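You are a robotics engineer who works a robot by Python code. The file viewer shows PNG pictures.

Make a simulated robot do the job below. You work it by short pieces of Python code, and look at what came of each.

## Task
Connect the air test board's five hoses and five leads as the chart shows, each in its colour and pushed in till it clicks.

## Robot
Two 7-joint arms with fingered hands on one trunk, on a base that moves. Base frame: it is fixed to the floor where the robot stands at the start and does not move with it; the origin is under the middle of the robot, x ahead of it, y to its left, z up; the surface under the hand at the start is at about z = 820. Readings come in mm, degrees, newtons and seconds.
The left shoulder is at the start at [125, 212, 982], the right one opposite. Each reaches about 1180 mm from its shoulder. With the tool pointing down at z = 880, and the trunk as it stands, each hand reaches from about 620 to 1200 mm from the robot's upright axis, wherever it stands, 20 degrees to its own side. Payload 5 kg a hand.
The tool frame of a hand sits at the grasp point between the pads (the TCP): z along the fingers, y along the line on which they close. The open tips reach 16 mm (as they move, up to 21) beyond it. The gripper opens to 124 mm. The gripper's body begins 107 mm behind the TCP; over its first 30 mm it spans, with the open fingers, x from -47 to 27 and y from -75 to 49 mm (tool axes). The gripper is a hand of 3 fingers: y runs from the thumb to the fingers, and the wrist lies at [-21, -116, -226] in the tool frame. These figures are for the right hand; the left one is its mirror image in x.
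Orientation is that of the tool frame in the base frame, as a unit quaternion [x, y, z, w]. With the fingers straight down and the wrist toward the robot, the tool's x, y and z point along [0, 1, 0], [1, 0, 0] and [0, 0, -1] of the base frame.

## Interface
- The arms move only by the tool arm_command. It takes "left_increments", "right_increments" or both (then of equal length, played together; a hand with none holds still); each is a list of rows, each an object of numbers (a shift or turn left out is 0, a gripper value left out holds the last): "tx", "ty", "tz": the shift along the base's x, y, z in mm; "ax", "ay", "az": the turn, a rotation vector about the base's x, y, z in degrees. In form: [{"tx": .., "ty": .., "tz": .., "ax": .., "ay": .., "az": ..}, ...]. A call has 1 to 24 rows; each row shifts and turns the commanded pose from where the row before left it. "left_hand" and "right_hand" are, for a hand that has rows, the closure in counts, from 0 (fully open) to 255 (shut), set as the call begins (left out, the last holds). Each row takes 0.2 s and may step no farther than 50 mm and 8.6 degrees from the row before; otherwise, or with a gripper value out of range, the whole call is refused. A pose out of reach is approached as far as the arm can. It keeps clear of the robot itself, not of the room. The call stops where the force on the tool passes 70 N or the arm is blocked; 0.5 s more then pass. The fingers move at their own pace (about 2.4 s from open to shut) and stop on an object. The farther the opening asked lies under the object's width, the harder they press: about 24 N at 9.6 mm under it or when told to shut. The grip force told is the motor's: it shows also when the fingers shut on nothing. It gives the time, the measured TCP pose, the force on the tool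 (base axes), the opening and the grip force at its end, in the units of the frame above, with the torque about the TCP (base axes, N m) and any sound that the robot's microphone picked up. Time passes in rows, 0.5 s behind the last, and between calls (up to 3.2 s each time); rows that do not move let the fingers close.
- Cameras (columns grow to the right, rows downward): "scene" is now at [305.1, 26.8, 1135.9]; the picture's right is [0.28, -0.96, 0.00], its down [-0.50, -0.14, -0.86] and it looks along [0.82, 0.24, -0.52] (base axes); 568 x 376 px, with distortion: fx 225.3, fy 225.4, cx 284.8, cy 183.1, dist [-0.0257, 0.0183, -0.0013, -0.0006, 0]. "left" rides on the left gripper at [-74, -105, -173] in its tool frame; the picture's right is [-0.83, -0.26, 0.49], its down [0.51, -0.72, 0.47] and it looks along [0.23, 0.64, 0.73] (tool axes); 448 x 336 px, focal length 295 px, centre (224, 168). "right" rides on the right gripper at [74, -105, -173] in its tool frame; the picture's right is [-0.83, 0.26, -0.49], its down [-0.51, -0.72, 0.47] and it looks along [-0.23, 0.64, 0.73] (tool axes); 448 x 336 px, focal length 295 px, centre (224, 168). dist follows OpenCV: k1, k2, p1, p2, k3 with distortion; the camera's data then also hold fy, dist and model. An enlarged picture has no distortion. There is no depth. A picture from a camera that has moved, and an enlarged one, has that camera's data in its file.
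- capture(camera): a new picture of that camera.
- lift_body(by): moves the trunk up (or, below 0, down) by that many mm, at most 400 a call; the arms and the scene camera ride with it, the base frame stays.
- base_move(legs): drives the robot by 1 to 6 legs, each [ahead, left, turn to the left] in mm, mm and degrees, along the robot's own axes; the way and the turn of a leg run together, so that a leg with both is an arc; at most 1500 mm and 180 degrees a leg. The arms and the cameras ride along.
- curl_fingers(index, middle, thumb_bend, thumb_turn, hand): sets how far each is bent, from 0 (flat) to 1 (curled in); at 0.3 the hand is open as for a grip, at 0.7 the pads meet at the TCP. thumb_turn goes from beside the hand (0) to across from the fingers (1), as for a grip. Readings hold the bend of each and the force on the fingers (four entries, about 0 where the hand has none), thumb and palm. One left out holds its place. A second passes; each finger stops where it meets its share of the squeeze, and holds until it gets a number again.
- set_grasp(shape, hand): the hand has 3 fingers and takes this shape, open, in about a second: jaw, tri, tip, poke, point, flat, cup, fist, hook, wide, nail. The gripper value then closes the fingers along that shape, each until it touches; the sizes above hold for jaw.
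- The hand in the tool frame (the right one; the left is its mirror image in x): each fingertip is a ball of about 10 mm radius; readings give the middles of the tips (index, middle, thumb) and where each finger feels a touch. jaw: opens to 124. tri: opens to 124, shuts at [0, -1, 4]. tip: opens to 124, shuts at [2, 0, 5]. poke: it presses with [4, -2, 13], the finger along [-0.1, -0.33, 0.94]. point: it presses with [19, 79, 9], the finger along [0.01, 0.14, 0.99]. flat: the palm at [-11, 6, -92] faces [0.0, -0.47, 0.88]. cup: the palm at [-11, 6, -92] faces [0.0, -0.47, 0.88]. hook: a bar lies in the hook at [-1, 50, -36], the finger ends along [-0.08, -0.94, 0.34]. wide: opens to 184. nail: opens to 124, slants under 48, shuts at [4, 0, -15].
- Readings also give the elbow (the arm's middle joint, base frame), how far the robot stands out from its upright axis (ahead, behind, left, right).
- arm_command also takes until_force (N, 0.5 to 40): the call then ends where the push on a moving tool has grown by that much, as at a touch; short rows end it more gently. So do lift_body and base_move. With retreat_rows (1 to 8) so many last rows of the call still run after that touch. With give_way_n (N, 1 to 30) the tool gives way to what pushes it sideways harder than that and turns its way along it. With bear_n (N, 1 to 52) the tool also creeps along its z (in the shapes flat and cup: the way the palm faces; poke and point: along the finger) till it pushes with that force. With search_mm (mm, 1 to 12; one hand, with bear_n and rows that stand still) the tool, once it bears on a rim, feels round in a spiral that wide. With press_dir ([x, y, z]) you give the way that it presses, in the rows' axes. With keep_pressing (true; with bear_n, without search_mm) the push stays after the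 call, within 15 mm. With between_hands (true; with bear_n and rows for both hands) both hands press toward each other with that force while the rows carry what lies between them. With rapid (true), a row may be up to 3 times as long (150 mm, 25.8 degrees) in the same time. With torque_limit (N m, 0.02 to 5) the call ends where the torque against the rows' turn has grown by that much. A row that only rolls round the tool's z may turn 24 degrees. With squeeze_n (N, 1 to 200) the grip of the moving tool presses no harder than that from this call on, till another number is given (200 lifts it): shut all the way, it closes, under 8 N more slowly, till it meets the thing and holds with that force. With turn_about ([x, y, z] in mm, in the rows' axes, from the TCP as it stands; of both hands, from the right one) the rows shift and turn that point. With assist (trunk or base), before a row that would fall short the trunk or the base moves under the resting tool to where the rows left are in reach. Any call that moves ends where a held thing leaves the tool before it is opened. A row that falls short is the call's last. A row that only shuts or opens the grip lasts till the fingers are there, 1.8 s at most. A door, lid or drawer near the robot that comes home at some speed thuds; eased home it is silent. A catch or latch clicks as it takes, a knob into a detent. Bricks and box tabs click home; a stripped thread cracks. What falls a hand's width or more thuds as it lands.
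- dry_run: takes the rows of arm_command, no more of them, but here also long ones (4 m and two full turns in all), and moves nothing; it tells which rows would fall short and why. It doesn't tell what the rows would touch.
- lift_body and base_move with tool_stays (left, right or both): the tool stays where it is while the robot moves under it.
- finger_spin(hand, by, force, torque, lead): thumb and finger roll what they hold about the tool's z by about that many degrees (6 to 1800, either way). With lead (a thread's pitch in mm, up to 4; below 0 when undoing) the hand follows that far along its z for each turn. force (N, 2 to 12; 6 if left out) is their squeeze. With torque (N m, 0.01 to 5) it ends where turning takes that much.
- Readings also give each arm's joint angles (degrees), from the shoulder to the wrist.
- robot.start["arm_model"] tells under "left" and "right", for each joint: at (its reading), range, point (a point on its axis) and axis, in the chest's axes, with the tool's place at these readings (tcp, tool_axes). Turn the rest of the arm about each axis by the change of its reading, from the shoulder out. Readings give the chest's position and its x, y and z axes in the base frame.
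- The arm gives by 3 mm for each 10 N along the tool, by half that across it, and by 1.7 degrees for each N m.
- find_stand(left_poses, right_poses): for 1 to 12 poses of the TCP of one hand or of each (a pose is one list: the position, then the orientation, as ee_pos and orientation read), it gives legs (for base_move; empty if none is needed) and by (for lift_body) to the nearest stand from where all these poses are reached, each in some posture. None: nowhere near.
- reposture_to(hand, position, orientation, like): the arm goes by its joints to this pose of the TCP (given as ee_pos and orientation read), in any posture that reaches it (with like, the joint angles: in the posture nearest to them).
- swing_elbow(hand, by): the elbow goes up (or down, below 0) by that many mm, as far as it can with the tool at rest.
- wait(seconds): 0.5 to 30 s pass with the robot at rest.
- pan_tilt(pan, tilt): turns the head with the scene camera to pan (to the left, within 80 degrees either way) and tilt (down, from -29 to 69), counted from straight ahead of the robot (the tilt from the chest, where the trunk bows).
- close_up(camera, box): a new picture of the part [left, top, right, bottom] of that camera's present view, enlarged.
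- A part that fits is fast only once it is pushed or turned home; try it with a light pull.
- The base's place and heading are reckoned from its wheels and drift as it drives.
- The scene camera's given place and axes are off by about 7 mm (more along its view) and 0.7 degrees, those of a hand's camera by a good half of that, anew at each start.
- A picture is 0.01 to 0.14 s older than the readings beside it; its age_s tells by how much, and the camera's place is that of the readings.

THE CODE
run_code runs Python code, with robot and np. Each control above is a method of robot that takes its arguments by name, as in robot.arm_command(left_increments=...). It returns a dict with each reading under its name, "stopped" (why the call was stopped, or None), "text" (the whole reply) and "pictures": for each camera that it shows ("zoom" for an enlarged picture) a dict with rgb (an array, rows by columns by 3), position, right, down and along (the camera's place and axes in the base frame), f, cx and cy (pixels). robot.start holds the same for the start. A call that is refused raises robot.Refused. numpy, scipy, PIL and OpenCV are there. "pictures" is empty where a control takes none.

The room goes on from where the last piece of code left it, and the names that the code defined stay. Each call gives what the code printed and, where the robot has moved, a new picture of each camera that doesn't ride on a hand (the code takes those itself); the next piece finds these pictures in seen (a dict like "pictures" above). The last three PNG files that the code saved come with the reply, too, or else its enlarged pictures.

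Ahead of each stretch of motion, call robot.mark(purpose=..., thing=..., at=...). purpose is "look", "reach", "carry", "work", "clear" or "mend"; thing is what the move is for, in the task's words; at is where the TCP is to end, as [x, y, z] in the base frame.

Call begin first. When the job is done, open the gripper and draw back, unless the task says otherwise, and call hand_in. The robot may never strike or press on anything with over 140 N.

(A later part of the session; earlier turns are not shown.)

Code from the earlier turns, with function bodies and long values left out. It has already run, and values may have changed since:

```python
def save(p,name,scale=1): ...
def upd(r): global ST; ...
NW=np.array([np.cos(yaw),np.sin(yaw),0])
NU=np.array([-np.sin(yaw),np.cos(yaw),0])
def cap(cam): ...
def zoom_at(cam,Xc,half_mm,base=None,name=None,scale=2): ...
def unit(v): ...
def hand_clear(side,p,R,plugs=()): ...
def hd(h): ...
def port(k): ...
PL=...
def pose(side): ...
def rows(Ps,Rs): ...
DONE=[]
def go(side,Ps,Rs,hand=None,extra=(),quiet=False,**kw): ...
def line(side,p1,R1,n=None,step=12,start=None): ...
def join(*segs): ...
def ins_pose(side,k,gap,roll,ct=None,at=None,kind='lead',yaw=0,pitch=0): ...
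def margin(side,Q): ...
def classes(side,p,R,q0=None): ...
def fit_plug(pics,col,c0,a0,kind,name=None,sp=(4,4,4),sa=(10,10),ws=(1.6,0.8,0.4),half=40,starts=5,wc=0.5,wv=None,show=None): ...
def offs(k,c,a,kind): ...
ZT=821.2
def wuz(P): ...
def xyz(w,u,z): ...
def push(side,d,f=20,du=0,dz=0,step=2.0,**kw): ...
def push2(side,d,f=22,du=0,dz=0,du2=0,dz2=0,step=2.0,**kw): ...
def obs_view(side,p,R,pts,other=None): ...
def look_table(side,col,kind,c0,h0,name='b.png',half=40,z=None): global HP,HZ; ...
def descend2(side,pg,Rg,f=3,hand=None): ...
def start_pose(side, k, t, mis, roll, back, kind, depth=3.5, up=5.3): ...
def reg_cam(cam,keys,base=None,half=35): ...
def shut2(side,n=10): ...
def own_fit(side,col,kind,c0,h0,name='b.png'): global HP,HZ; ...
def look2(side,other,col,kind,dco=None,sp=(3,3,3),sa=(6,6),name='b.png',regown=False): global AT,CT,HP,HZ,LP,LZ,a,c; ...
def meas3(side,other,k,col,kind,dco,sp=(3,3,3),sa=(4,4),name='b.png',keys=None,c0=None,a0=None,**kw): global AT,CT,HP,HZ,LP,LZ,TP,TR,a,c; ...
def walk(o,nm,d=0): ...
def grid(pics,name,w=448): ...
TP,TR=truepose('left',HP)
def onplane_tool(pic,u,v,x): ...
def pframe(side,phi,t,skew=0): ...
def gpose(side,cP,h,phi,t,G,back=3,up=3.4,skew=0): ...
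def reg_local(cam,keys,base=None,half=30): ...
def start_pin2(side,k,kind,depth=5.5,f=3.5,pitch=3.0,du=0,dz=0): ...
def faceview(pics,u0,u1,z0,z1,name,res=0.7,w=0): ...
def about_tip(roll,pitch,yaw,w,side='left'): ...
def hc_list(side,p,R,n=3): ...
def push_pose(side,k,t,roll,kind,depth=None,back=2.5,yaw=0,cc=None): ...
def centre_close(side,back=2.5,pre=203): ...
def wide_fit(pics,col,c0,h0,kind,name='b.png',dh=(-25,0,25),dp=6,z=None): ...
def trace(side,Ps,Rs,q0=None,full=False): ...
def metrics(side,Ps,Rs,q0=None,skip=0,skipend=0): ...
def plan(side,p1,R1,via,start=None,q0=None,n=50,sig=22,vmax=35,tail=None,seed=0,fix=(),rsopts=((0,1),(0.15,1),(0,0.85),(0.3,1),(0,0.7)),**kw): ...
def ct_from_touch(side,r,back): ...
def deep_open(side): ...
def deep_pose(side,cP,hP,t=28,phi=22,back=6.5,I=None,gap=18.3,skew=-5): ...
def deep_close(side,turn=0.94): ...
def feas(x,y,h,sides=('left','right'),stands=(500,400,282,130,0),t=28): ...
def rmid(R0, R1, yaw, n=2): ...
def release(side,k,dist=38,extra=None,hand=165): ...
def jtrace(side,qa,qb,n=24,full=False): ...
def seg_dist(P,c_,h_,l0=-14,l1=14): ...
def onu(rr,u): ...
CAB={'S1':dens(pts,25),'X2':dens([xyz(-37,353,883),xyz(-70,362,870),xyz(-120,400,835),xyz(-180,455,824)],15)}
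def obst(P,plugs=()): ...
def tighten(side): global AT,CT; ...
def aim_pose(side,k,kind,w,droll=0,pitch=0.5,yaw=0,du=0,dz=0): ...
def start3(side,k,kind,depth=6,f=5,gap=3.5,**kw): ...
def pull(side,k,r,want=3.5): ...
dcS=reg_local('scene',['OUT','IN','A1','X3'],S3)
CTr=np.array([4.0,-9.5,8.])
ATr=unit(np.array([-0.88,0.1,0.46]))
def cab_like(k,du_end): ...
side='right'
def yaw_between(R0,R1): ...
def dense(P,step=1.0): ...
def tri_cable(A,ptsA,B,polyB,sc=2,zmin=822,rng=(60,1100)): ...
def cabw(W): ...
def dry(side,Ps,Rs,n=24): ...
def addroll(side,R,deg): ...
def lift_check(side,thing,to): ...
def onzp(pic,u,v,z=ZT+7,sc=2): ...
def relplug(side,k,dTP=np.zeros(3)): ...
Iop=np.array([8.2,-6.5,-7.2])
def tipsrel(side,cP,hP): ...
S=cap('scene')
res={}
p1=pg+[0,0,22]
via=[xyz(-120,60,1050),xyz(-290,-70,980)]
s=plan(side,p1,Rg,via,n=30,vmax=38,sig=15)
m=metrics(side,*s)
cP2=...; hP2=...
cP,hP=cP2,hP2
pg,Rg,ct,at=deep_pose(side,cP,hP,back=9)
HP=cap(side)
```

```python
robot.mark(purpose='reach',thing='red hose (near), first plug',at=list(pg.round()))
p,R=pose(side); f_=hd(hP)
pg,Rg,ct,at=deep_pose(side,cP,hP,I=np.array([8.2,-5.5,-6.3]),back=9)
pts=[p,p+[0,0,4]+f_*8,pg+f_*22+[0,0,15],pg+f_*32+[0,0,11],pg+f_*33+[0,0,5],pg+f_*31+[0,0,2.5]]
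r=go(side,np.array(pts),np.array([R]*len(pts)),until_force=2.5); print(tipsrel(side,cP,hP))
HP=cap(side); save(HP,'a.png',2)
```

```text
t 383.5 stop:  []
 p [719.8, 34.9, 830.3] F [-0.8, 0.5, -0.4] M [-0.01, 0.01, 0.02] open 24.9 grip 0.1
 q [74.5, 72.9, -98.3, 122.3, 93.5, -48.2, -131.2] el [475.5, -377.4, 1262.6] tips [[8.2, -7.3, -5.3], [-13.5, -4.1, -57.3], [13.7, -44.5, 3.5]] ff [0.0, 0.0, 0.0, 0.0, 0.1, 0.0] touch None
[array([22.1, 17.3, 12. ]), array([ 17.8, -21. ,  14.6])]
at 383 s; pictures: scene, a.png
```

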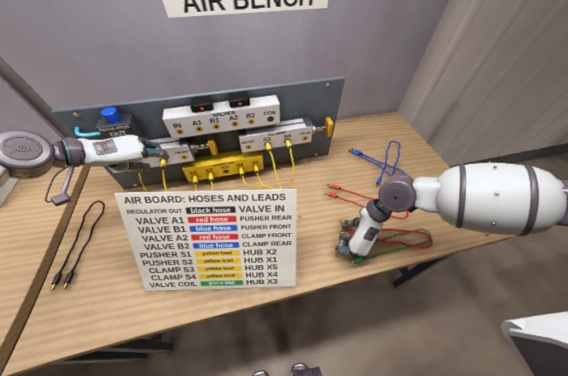

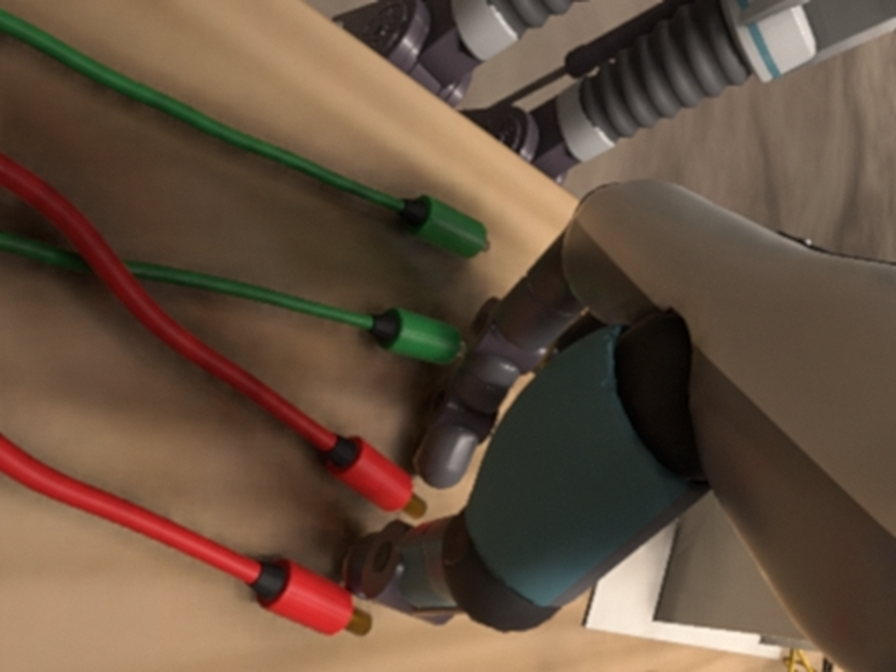

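```python
HZ=zoom_at(side,cP,45,HP); cP2,hP2=wide_fit([HZ],'red',cP,hP,'hose',dh=(0,),dp=2,name='d.png'); print(cP2-cP,hP2-hP); cP,hP=cP2,hP2
pg,Rg,ct,at=deep_pose(side,cP,hP,back=9,gap=18.6); f_=hd(hP); p,R=pose(side)
s=join(line(side,pg+f_*27+[0,0,1.8],Rg,1),line(side,pg+[0,0,1.8],Rg,6,start=(pg+f_*27+[0,0,1.8],Rg)),line(side,pg-[0,0,4],Rg,4,start=(pg+[0,0,1.8],Rg)))
r=go(side,*s,until_force=2.5); print(tipsrel(side,cP,hP))
HP=cap(side); save(HP,'a.png',2); HZ=zoom_at(side,cP,45,HP); cP3,hP3=wide_fit([HZ],'red',cP,hP,'hose',dh=(0,),dp=2); print(tipsrel(side,cP3,hP3))
```

```text
plug [732.06  -4.68 828.24] heading 70.9 score 0.49
[ 1.18 -1.35  0.  ] -0.04284925700440567
t 385.1 stop: stopped in row 5 (right hand): the force on the tool changed by as much as was asked; the commanded pose now lies on the row's line, as far along as the tool go []
 p [713.5, 17.8, 831.9] F [0.5, 0.0, 0.5] M [-0.02, 0.02, -0.02] open 25.9 grip 0.3
 q [73.9, 74.8, -97.9, 122.3, 94.7, -48.5, -133.6] el [461.5, -383.8, 1266.2] tips [[8.7, -6.2, -6.7], [-13.5, -4.1, -57.3], [13.7, -44.5, 3.5]] ff [0.1, 0.0, 0.0, 0.0, 0.0, 0.1] touch None
[array([ 3.8, 20.6, 14.2]), array([  0.6, -19.1,  16.1])]
plug [731.64  -1.57 828.19] heading 72.2 score 0.47
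[array([ 1.5, 19.2, 14.2]), array([ -2.7, -20.5,  16.1])]
at 385 s; pictures: scene, d.png, a.png, b.png
```

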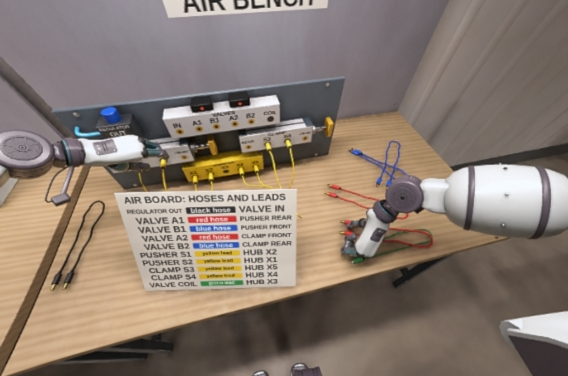

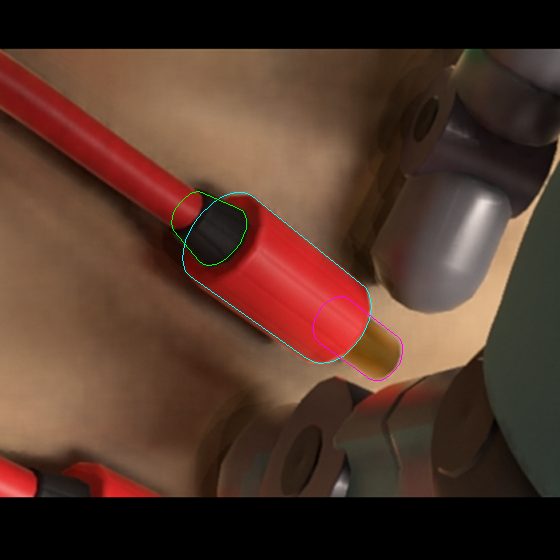

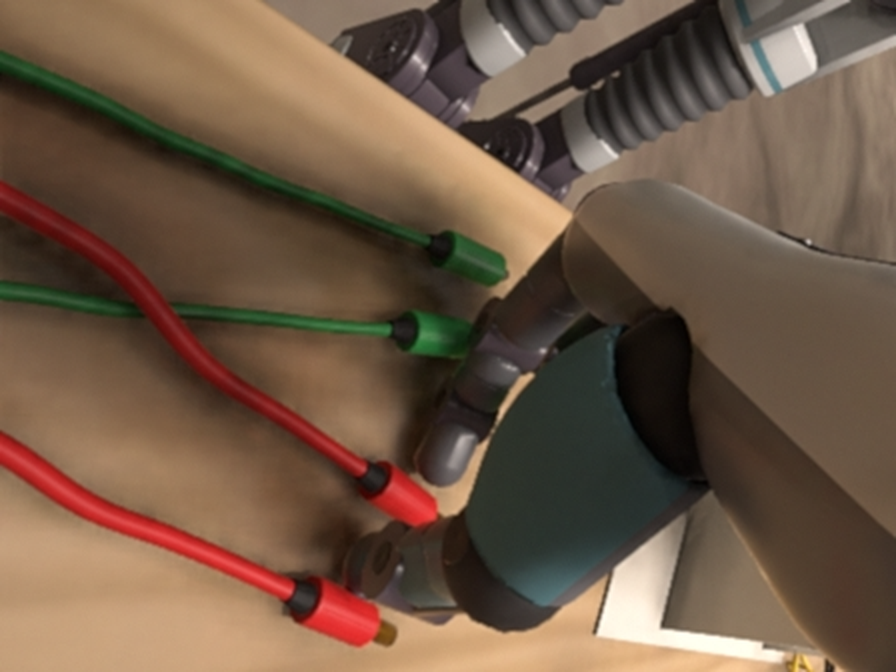

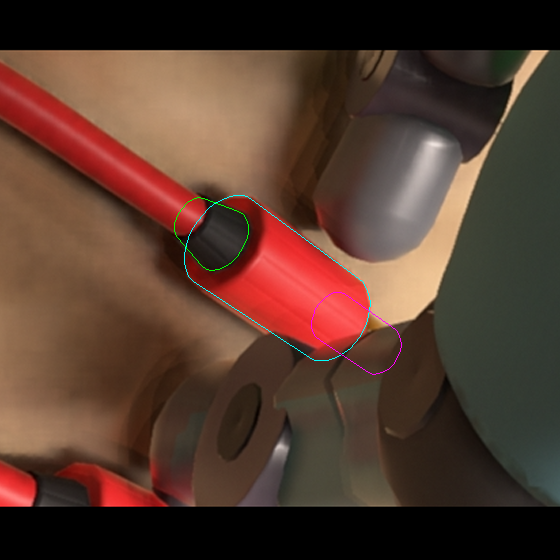

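```python
cP=np.array([731.5,-3.0,ZT+7]); hP=71.5
pg,Rg,ct,at=deep_pose(side,cP,hP,back=9,gap=18.6); f_=hd(hP); p,R=pose(side)
s=join(line(side,pg+f_*8+[0,0,1.5],Rg,1),line(side,pg+[0,0,1.2],Rg,3,start=(pg+f_*8+[0,0,1.5],Rg)),line(side,pg-[0,0,3],Rg,3,start=(pg+[0,0,1.2],Rg)))
r=go(side,*s,until_force=3.5); print(tipsrel(side,cP,hP))
HP=cap(side); save(HP,'a.png',2); HZ=zoom_at(side,cP,45,HP); cP3,hP3=wide_fit([HZ],'red',cP,hP,'hose',dh=(0,),dp=2); print(tipsrel(side,cP3,hP3))
```

```text
t 386.1 stop: stopped in row 2 (right hand): the force on the tool changed by as much as was asked; the commanded pose now lies on the row's line, as far along as the tool go []
 p [713.4, 18.0, 831.5] F [1.5, 0.8, 5.9] M [-0.07, 0.25, 0.02] open 25.5 grip 2.9
 q [73.7, 74.6, -97.7, 122.1, 94.9, -49.0, -133.9] el [459.6, -382.4, 1267.2] tips [[8.7, -6.2, -6.7], [-13.5, -4.1, -57.3], [13.7, -44.5, 3.5]] ff [6.3, 0.0, 0.0, 0.0, 0.0, 0.1] touch [[19.3, 30.3, -26.8], None, None]
[array([ 2.8, 19.6, 13.8]), array([ -0.7, -20.1,  15.6])]
plug [732.4   -1.51 828.19] heading 72.1 score 0.46
[array([ 1.3, 20. , 13.8]), array([ -2.6, -19.7,  15.6])]
at 386 s; pictures: scene, a.png, b.png
```

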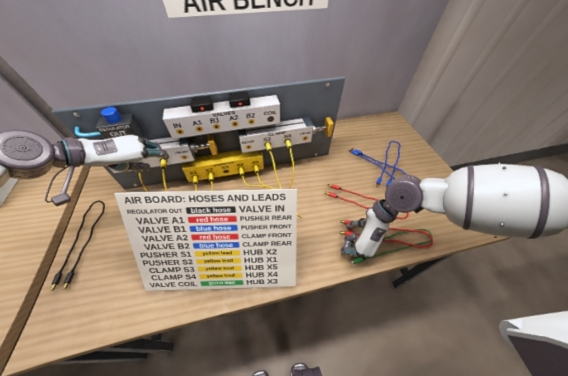

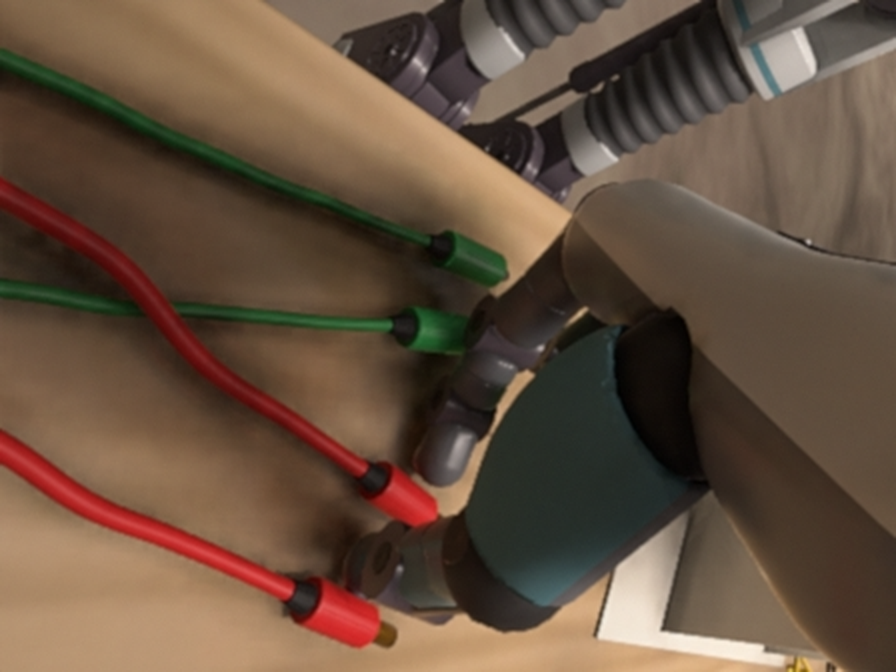

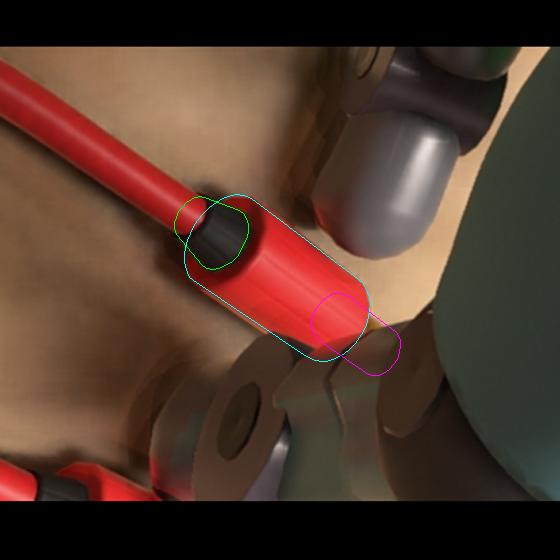

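```python
cPs=cP+hd(hP-90)*10+np.array([0.6,1.0,0])
pg,Rg,ct,at=deep_pose(side,cPs,hP,back=9,gap=17.2,phi=20.5); p,R=pose(side)
m1=p+[0,0,0.8]+hd(hP-90)*6; m2=pg+[0,0,3]+f_*4
s=join(line(side,m1,R,2),line(side,m2,Rg,2,start=(m1,R)),line(side,pg+[0,0,1.8],Rg,1,start=(m2,Rg)),line(side,pg-[0,0,3],Rg,4,start=(pg+[0,0,1.8],Rg)))
r=upd(robot.arm_command(right_increments=rows(s[0][:3],s[1][:3]))); print(r['right_force'],r['right_touch'])
r=go(side,s[0][2:],s[1][2:],until_force=3)
HP=cap(side); save(HP,'a.png',2); HZ=zoom_at(side,cPs,45,HP); cP3,hP3=wide_fit([HZ],'red',cPs,hP,'hose',dh=(-6,0,6),dp=2); print(tipsrel(side,cP3,hP3))
```

```text
Traceback (most recent call last):
  File "code269", line 5, in <module>
    r=upd(robot.arm_command(right_increments=rows(s[0][:3],s[1][:3]))); print(r['right_force'],r['right_touch'])
                                                                                               ~^^^^^^^^^^^^^^^
KeyError: 'right_touch'
at 387 s; pictures: scene
```

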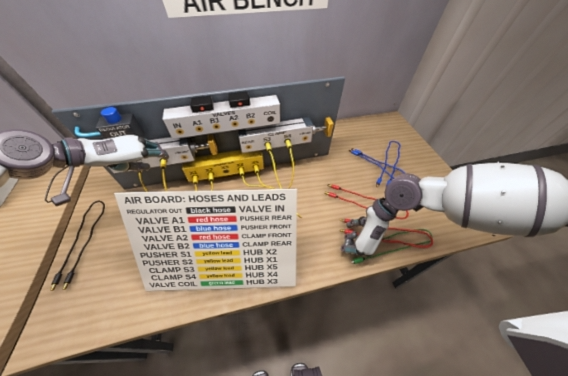

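```python
print(r['right_force'],pose(side)[0]-m1)
p,R=pose(side)
r=go(side,np.vstack([p[None],s[0][3:]]),np.concatenate([R[None],s[1][3:]]),until_force=3)
HP=cap(side); save(HP,'a.png',2); HZ=zoom_at(side,cPs,45,HP); cP3,hP3=wide_fit([HZ],'red',cPs,hP,'hose',dh=(-6,0,6),dp=2); print(tipsrel(side,cP3,hP3))
```

```text
[0.7, 0.6, -0.4] [ 2.61 -0.2  -4.3 ]
t 390.4 stop: stopped in row 7 (right hand): the force on the tool changed by as much as was asked; the commanded pose now lies on the row's line, as far along as the tool go []
 p [720.0, 2.7, 828.6] F [0.7, -1.4, 5.2] M [-0.04, 0.23, 0.06] open 26.0 grip 2.8
 q [73.6, 75.0, -96.7, 119.5, 99.3, -51.3, -139.1] el [457.4, -383.4, 1270.8] tips [[8.9, -6.4, -6.9], [-13.5, -4.1, -57.3], [13.7, -44.5, 3.5]] ff [5.4, 0.0, 0.0, 0.1, 0.1, 0.1] touch [[19.5, 31.7, -29.2], None, None]
plug [740.85  -4.87 828.24] heading 65.0 score 0.34
[array([-12.9,  16.2,  10.9]), array([-10.8, -23.6,  11.6])]
at 391 s; pictures: scene, a.png, b.png
```

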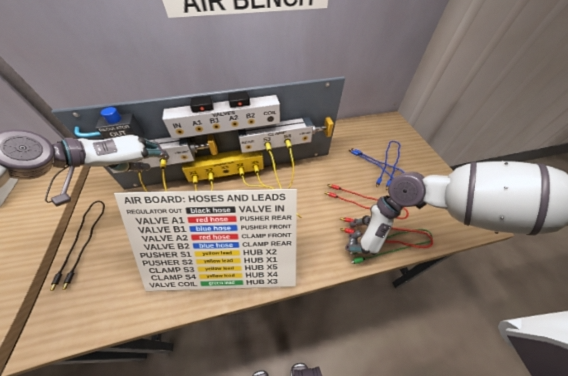

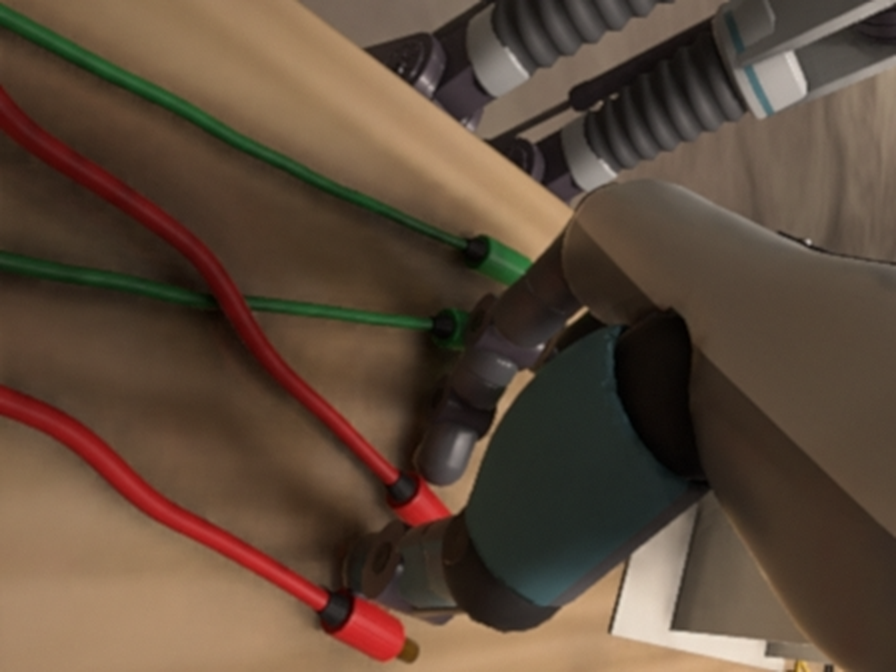

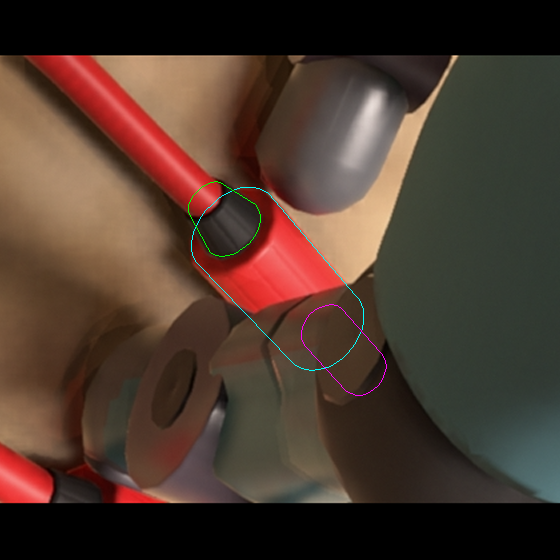

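```python
d=hd(66)*4.5+hd(-24)*0.5
r=upd(robot.arm_command(right_increments=[dict(tx=d[0]/2,ty=d[1]/2,tz=1.0),dict(tx=d[0]/2,ty=d[1]/2,tz=0)])); print(r['right_force'],tipsrel(side,cP3,hP3))
r=deep_close(side)
if r[side+'_grip_force']>8:
    r=lift_check(side,'red hose to CLAMP FRONT',ins_pose(side,'CF',9,16,CTr,ATr,'hose')[0])
    AT=at; CT,AT=ct_from_touch(side,r,8); print(CT,AT)
    p,R=pose(side); HZ=zoom_at(side,p+R@CT,45,cap(side),'a.png')
```

```text
[-0.3, -0.8, -0.3] [array([-4.1, 15.6, 11. ]), array([ -3.8, -23.4,  12. ])]
t 393.4 stop:  []
 p [723.4, 7.1, 829.4] F [1.1, -1.4, 6.0] M [-0.07, -0.07, 0.03] open 14.5 grip 15.4
 q [73.6, 74.6, -96.5, 119.7, 98.8, -51.1, -138.6] el [459.9, -383.1, 1268.4] tips [[7.0, -3.2, -7.2], [-13.5, -4.1, -57.3], [7.9, -28.9, 6.3]] ff [14.0, 0.1, 0.1, 0.1, 17.0, 0.0] touch [[5.5, -6.9, 2.2], None, [7.9, -22.3, 5.2]]
[0.75, 0.93, 0.7, 0.98] [11.85  8.27]
t 394.8 stop:  []
 p [723.2, 7.1, 860.2] F [-0.1, -0.7, 0.1] M [0.0, -0.03, 0.01] open 13.7 grip 14.1
 q [75.0, 76.3, -94.7, 122.0, 100.0, -53.7, -137.2] el [450.1, -386.4, 1279.9] tips [[5.4, 0.0, -5.3], [-13.5, -4.1, -57.3], [8.9, -27.4, 6.1]] ff [14.5, 0.1, 0.0, 0.0, 14.7, 0.1] touch [[7.2, -4.1, 2.0], None, [8.3, -18.6, 4.9]]
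[  0.71 -10.69   7.2 ] [-0.88  0.08  0.47]
at 395 s; pictures: scene, a.png
```

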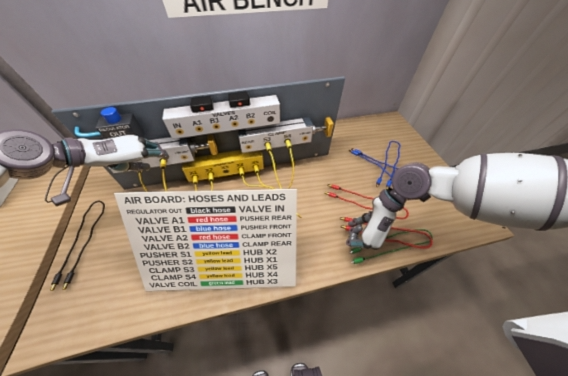

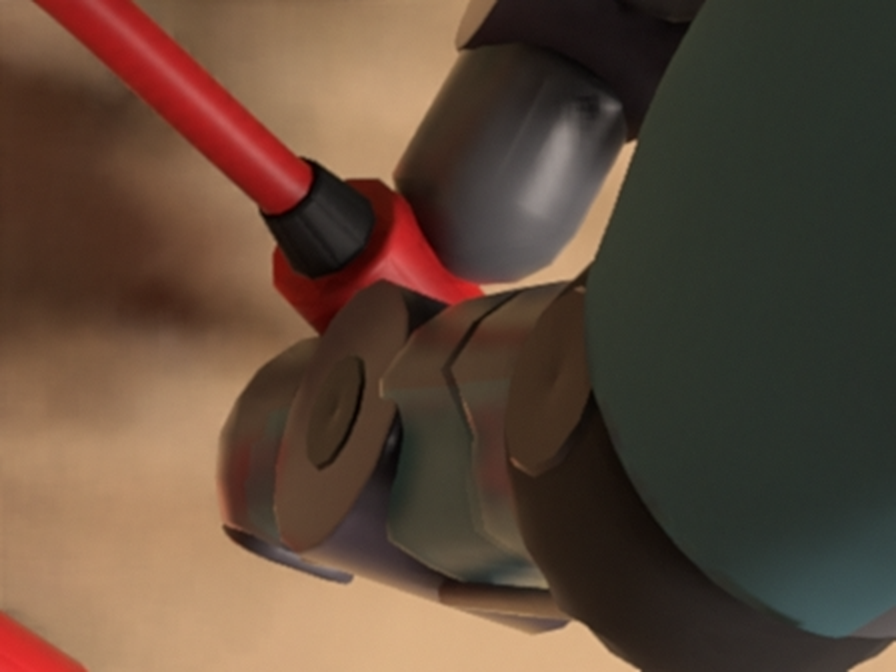

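```python
k='CF'; CT,AT=ct_from_touch(side,r,4.5)
r=tighten(side); CT,AT=ct_from_touch(side,r,4.5); AT=unit(np.array([-0.89,0.05,0.45])); print(CT)
p1,R1=ins_pose(side,k,12,18,kind='hose')
via=[xyz(-290,-70,960),xyz(-130,-25,1020)]
s=plan(side,p1,R1,via,n=30,vmax=28,sig=12); m=metrics(side,*s)
if r[side+'_grip_force']>12 and m['cl']>15 and m['m']>8 and m['n']<=24:
    r=go(side,*s)
    S=cap('scene'); zoom_at('scene',xyz(-220,-110,850),260,S,'a.png'); save(cap('left'),'b.png',2)
```

```text
t 395.7 stop:  []
 p [723.5, 7.1, 860.2] F [0.0, 0.8, -0.3] M [0.02, -0.02, -0.03] open 13.0 grip 19.3
 q [75.0, 76.3, -94.6, 122.0, 100.0, -53.7, -137.3] el [450.1, -386.4, 1279.9] tips [[7.5, 2.7, -4.5], [-13.5, -4.1, -57.3], [10.1, -22.5, 4.8]] ff [19.0, 0.1, 0.0, 0.0, 19.2, 0.0] touch [[9.4, -2.0, 2.1], None, [9.2, -15.9, 5.5]]
[ 5.34 -8.58  5.91]
rs (0, 1) via [array([-290.,  -70.,  960.]), array([-130.,  -25., 1020.])]
n 14 {'table': (39, 12, 'r0'), 'board': (28, 13, 'r14'), 'plugs': (36, 12, 'r14'), 'cable': (57, 12, 'r14'), 'margin': (22, 4, 'r0'), 'self': (44, 0, 'r8')} dq 4 q [ 82.  61. -86.  99. 133. -32. -94.]
t 399.1 stop:  []
 p [1001.7, 95.4, 994.4] F [-0.6, -0.1, -0.7] M [0.04, -0.06, -0.02] open 12.9 grip 19.0
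 q [81.3, 60.5, -84.9, 98.5, 132.3, -32.2, -93.8] el [571.3, -331.4, 1252.6] tips [[6.5, 2.5, -4.1], [-13.5, -4.1, -57.3], [10.1, -22.5, 4.8]] ff [19.3, 0.0, 0.0, 0.0, 19.3, 0.0] touch [[9.4, -0.3, 2.2], None, [9.4, -14.8, 5.7]]
at 400 s; pictures: scene, a.png, b.png
```

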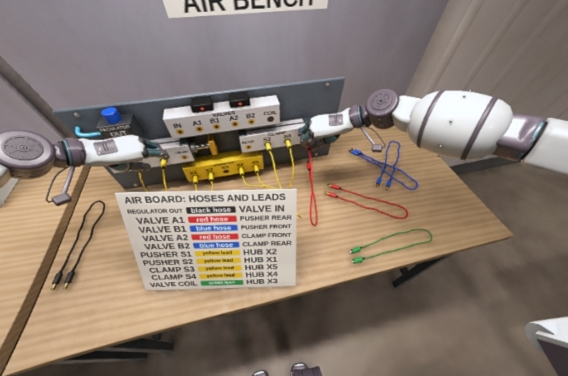

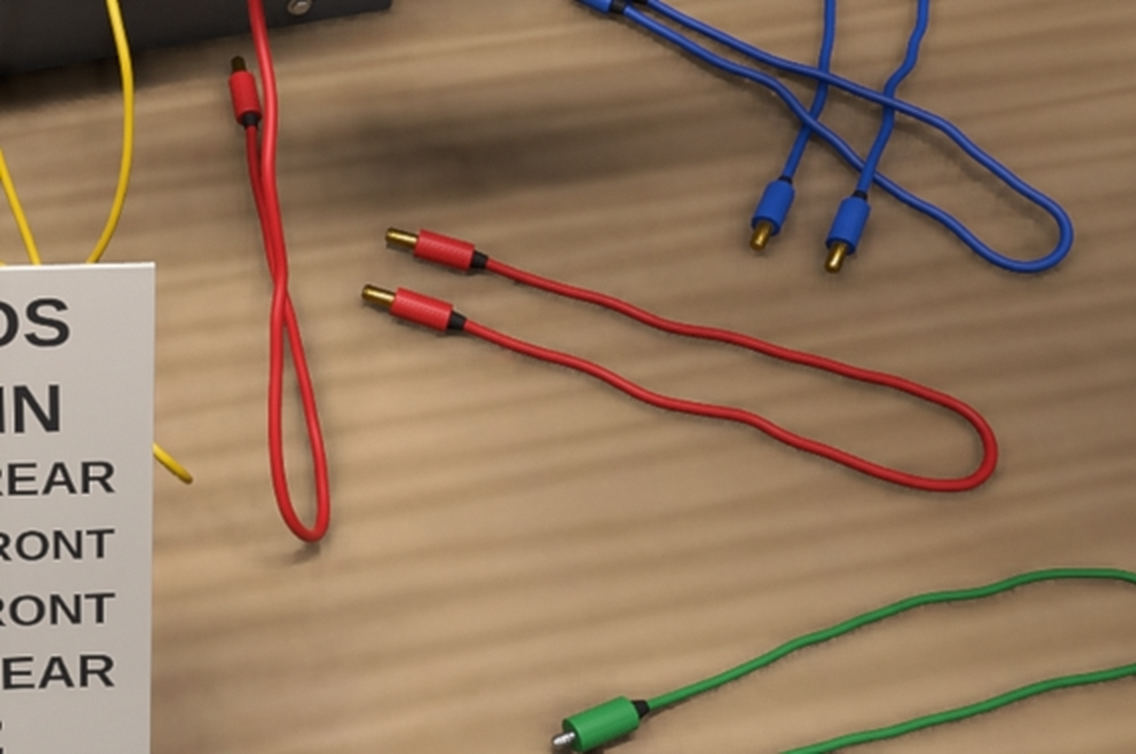

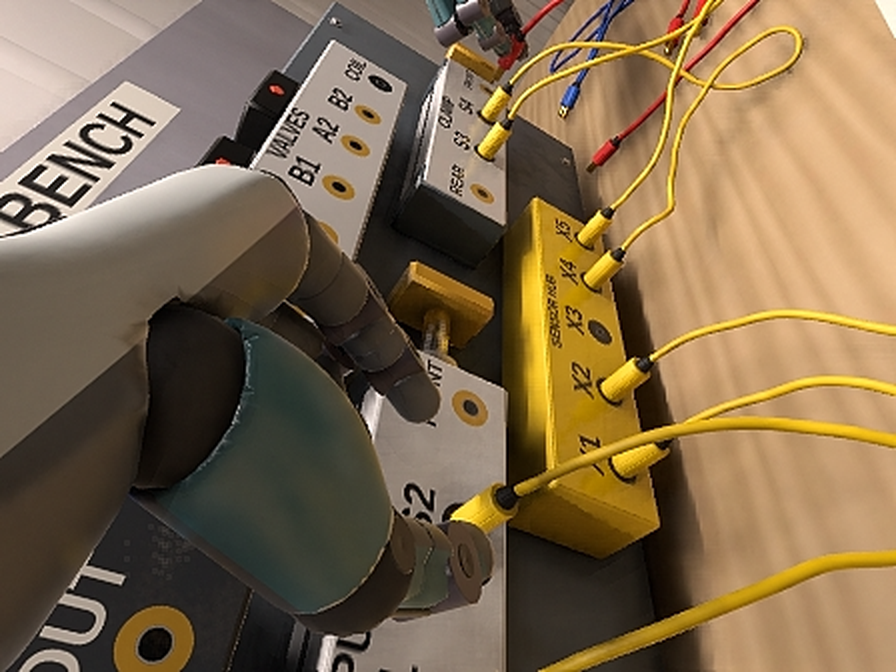

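```python
robot.mark(purpose='work',thing='red hose into CLAMP FRONT',at=list((p1+NW*27).round()))
dcL=reg_local('left',['CR','X3','COIL','B2','A2','CF'])
meas3(side,'left',k,'red','hose',dcL,sp=(3,2,2),sa=(7,7))
for dr in (-3,0,3):
    pp=aim_pose(side,k,'hose',17,droll=dr,pitch=1.0); print(dr,hc_list(side,*pp),hand_clear(side,*pp,DONE))
```

```text
reg left ['CR', 'X3', 'B2', 'COIL', 'A2', 'B2', 'COIL', 'A2', 'B2', 'CF'] [ 0.61  0.14 -0.86 -0.01  0.07 -0.07] rms 0.22
reg right ['OUT', 'IN', 'OUT', 'IN', 'A1', 'IN', 'A1', 'B1', 'IN', 'A1', 'B1', 'A2', 'B1', 'A2', 'A2', 'PR', 'PF', 'CR', 'X3'] [-0.71 -2.    0.55  0.06  0.    0.09] rms 0.21
true-read [-1.63  1.79  0.11]
fit shift [-1.36 -1.07 -0.95 -6.78 -2.91] score 0.45 2nd [-0.01  0.03  0.01  0.01 -0.02]
tip-port: w -13.46 u -2.72 z -0.47 axis yaw -6.7 pitch -2.7
CT [ 6.73 -9.97  5.81] AT [-0.89 -0.08  0.46]
-3 [(17, 5.1), (13, 6.0), (11, 13.2)] {'table': (176, 11), 'board': (5, 17), 'chart': (220, 8), 'plugs': (32, 12), 'cable': (51, 12)}
0 [(17, 5.1), (13, 6.9), (11, 13.8)] {'table': (174, 11), 'board': (5, 17), 'chart': (221, 8), 'plugs': (35, 12), 'cable': (54, 12)}
3 [(17, 5.1), (13, 7.7), (11, 14.4)] {'table': (172, 11), 'board': (5, 17), 'chart': (223, 8), 'plugs': (38, 12), 'cable': (57, 12)}
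at 400 s; pictures: b.png
```

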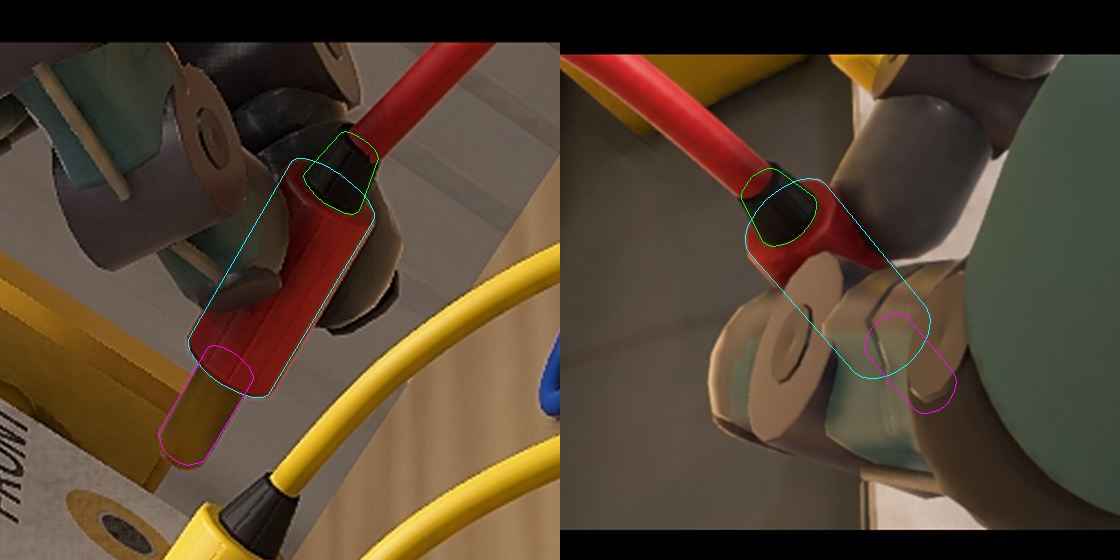

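```python
r=start3(side,k,'hose',depth=11,f=4,droll=0,pitch=1.0,yaw=0)
meas3(side,'left',k,'red','hose',dcL,sp=(2,1.5,1.5),sa=(4,4)); print(hc_list(side,TP,TR))
```

```text
t 402.5 stop: stopped in row 11 (right hand): the force on the tool changed by as much as was asked; the commanded pose now lies on the row's line, as far along as the tool g []
 p [1018.0, 96.1, 992.8] F [3.0, -0.7, 0.5] M [-0.03, -0.07, -0.01] open 12.5 grip 19.2
 q [79.2, 57.8, -81.1, 93.1, 136.5, -39.3, -105.0] el [586.3, -314.3, 1241.7] tips [[6.5, 2.5, -4.1], [-13.5, -4.1, -57.3], [11.2, -21.5, 5.6]] ff [20.0, 0.0, 0.0, 0.0, 18.8, 0.0] touch [[8.9, -0.1, 2.0], None, [9.8, -15.1, 5.1]]
 F [ 2.92 -0.97  0.5 ]
reg right ['OUT', 'IN', 'OUT', 'IN', 'A1', 'B1', 'IN', 'A1', 'B1', 'A2', 'IN', 'A1', 'B1', 'A2', 'A1', 'B1', 'A2', 'A2', 'PR', 'PF', 'CR', 'X3'] [-0.16 -0.61  0.3   0.02  0.08 -0.05] rms 0.26
true-read [-0.31  0.62  0.35]
fit shift [-0.54  2.24 -0.08 -3.52  0.47] score 0.41 2nd [ 0.01 -0.    0.    0.08 -0.04]
tip-port: w 5.20 u -1.27 z 0.02 axis yaw -3.4 pitch 1.4
CT [ 7.45 -7.85  6.36] AT [-0.89 -0.13  0.43]
[(17, 16.2), (13, 17.1), (11, 24.6)]
at 402 s; pictures: scene, b.png
```

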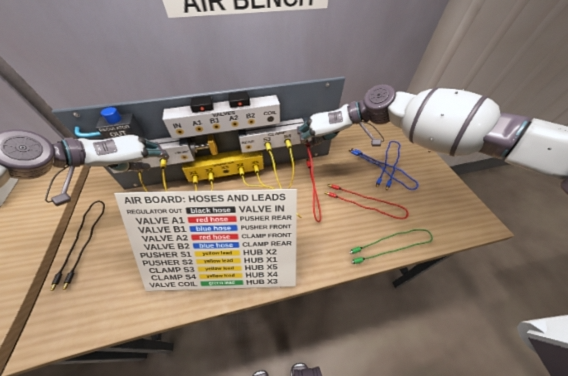

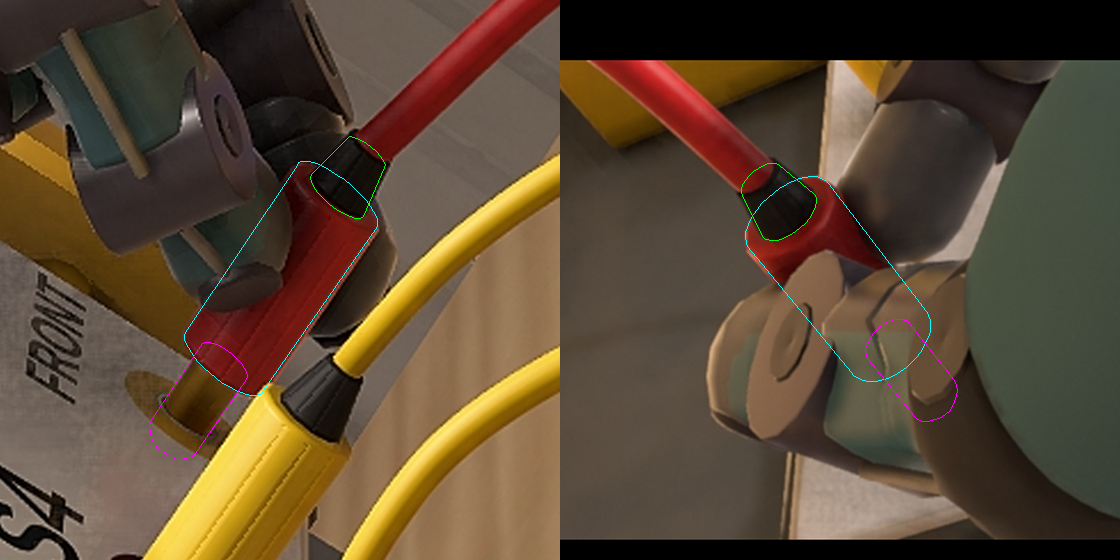

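```python
r=push2(side,19,f=28,du=-1.0,du2=-1.0,step=2.8)
LZ=zoom_at('left',port(k)-NW*12,40,name='a.png')
```

```text
stop None ['heard: snap'] F(wuz) [-13.02   1.49   2.1 ] M [-0.01, 0.08, 0.02] open 12.4 grip 21.4 p [1032.8, 97.4, 992.0] tips [7.4, 3.7, -4.5] [14.8, -19.8, 3.8] ff [22.9, 0.1, 0.0, 0.0, 19.4, 0.1]
at 405 s; pictures: scene, a.png
```

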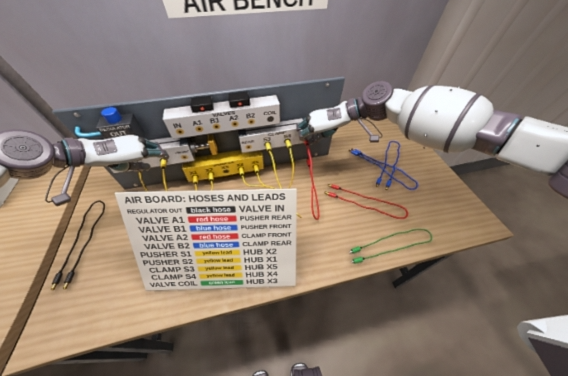

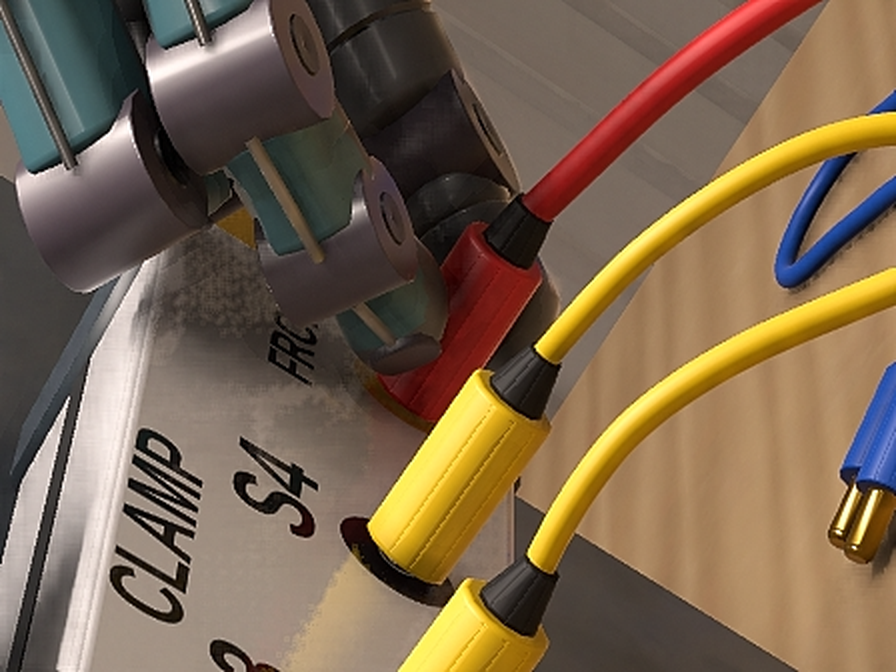

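```python
r=pull(side,k,r,want=5)
L=cap('left'); dcL=reg_local('left',['CR','X3','COIL','B2','A2'],L)
LZ=zoom_at('left',port('S4')-NW*14+NU*25,40,L,name='a.png')
S=cap('scene'); zoom_at('scene',port('S4')-NW*14+NU*25,70,S,name='c.png')
def seated(k,col,kind,cams,name='b.png'):
    pics=[]
    for cam,dc in cams:
        z=zoom_at(cam,port(k)-NW*16,35); z['dc']=dc; pics.append(z)
    cc,aa=fit_plug(pics,col,port(k)-NW*14.5,NW,kind,name,sp=(2,0.5,0.5),sa=(3,3)); print(k,end=' '); offs(k,cc,aa,kind)
for kk in ('S3','S4'): seated(kk,'yellow','lead',[('left',dcL)])
```

```text
stop None [] F(wuz) [6.43 0.02 2.8 ] M [0.05, -0.06, 0.05] open 12.3 grip 21.1 p [1030.3, 96.1, 992.5] tips [5.7, 5.1, -3.7] [14.0, -19.7, 4.3] ff [23.5, 0.1, 0.0, 0.1, 19.0, 0.0]
reg left ['CR', 'X3', 'B2', 'COIL', 'A2', 'B2', 'COIL', 'A2', 'B2'] [ 0.46 -0.88  0.09 -0.01  0.08 -0.03] rms 0.15
fit shift [ 0.14  0.3  -0.77  0.49  2.66] score 0.58 2nd [-0.05  0.09  0.02 -0.26 -0.03]
S3 tip-port: w 8.62 u 0.49 z 0.30 axis yaw 0.5 pitch 2.7
fit shift [-1.69  0.15 -0.73  0.64  2.86] score 0.61 2nd [ 0.02 -0.02 -0.01  0.14  0.06]
S4 tip-port: w 6.78 u 0.40 z 0.41 axis yaw 0.6 pitch 2.9
at 406 s; pictures: scene, a.png, c.png, b.png
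```

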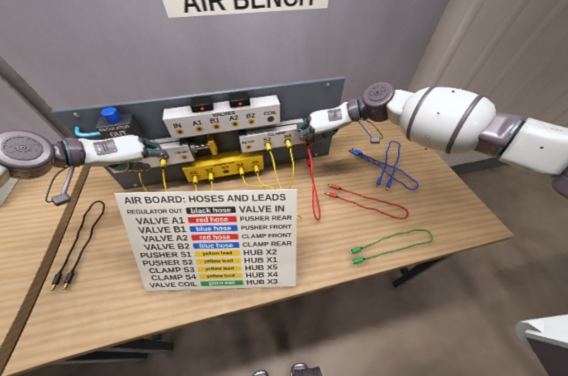

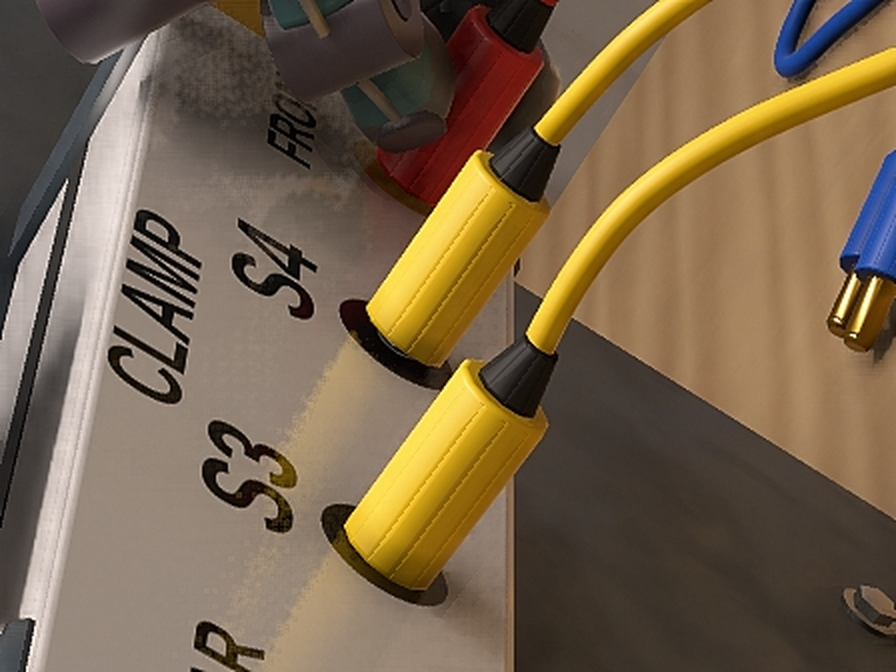

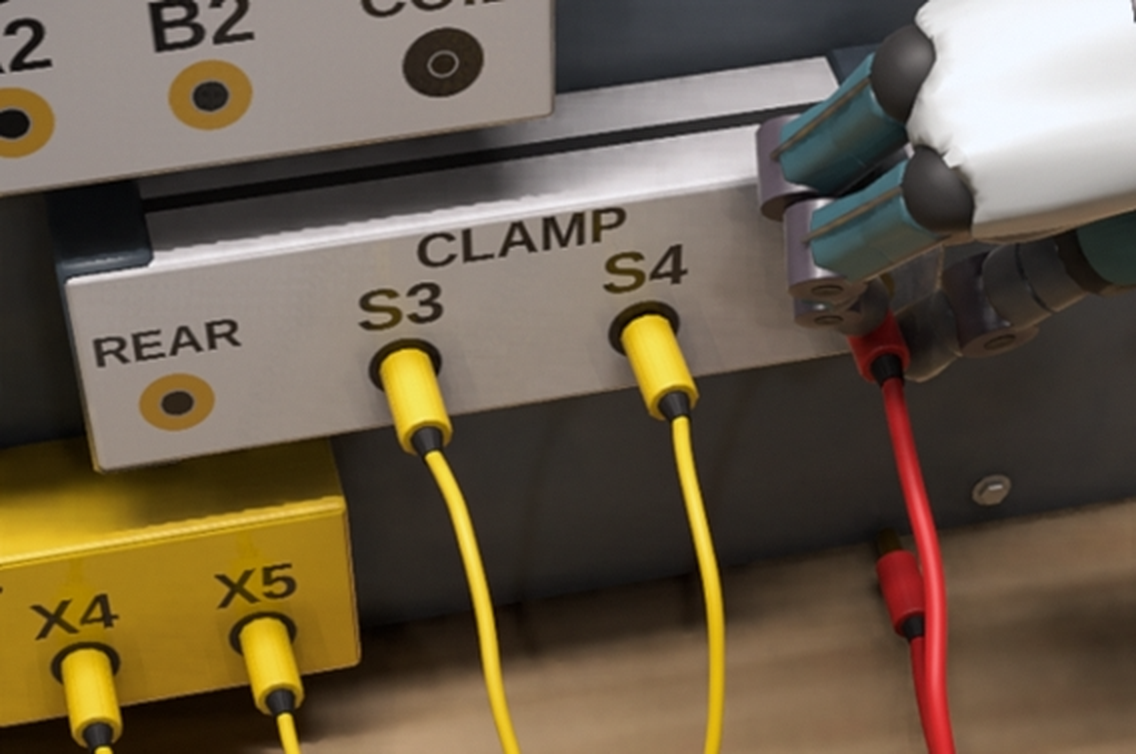

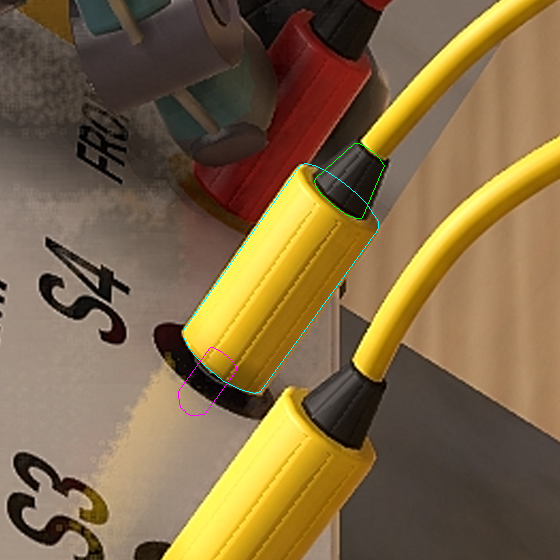

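```python
DONE.append('CF')
dcR=reg_local('right',['PF','X3','CR','IN','A1','PR'])
from PIL import Image
ims=[]
for kk in ('X5','X4','X2','X1','S2','S1'):
    cams=[('left',dcL)] if kk in ('X5','X4','X2') else [('right',dcR)]
    seated(kk,'yellow','lead',cams,name='t.png'); ims.append(Image.open('t.png').resize((400,400)))
W=Image.new('RGB',(1200,800)); [W.paste(im,(400*(i%3),400*(i//3))) for i,im in enumerate(ims)]; W.save('a.png')
```

```text
reg right ['PF', 'X3', 'CR', 'IN', 'A1', 'IN', 'A1', 'PR', 'PF'] [-1.15 -1.17 -0.1  -0.03 -0.01 -0.05] rms 0.23
fit shift [ 0.22 -0.15  0.83  0.8  -1.01] score 0.56 2nd [-0.03 -0.03 -0.02 -0.28 -0.21]
X5 tip-port: w 8.71 u 0.17 z 0.43 axis yaw 0.8 pitch -1.0
fit shift [ 0.25  0.03  0.52  0.76 -0.55] score 0.49 2nd [-0.01 -0.02 -0.01 -0.08  0.01]
X4 tip-port: w 8.75 u 0.33 z 0.30 axis yaw 0.8 pitch -0.6
fit shift [ 0.43  0.16  0.   -1.13  1.21] score 0.50 2nd [-0.01  0.02  0.02  0.13  0.11]
X2 tip-port: w 8.92 u -0.29 z 0.49 axis yaw -1.1 pitch 1.2
fit shift [ 0.46 -0.05 -0.09 -2.78  2.39] score 0.56 2nd [ 0.06  0.1  -0.02 -0.14  0.06]
X1 tip-port: w 8.92 u -1.16 z 0.87 axis yaw -2.8 pitch 2.4
fit shift [ 1.09 -0.2  -0.76 -4.19  3.82] score 0.43 2nd [ 0.07  0.19 -0.04 -0.08  0.02]
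S2 tip-port: w 9.48 u -1.88 z 0.77 axis yaw -4.2 pitch 3.8
fit shift [ 0.67 -0.11 -0.73 -6.58  4.28] score 0.38 2nd [ 0.01  0.13 -0.02  0.18 -0.05]
S1 tip-port: w 8.96 u -2.74 z 0.98 axis yaw -6.6 pitch 4.3
at 406 s; pictures: t.png, a.png
```

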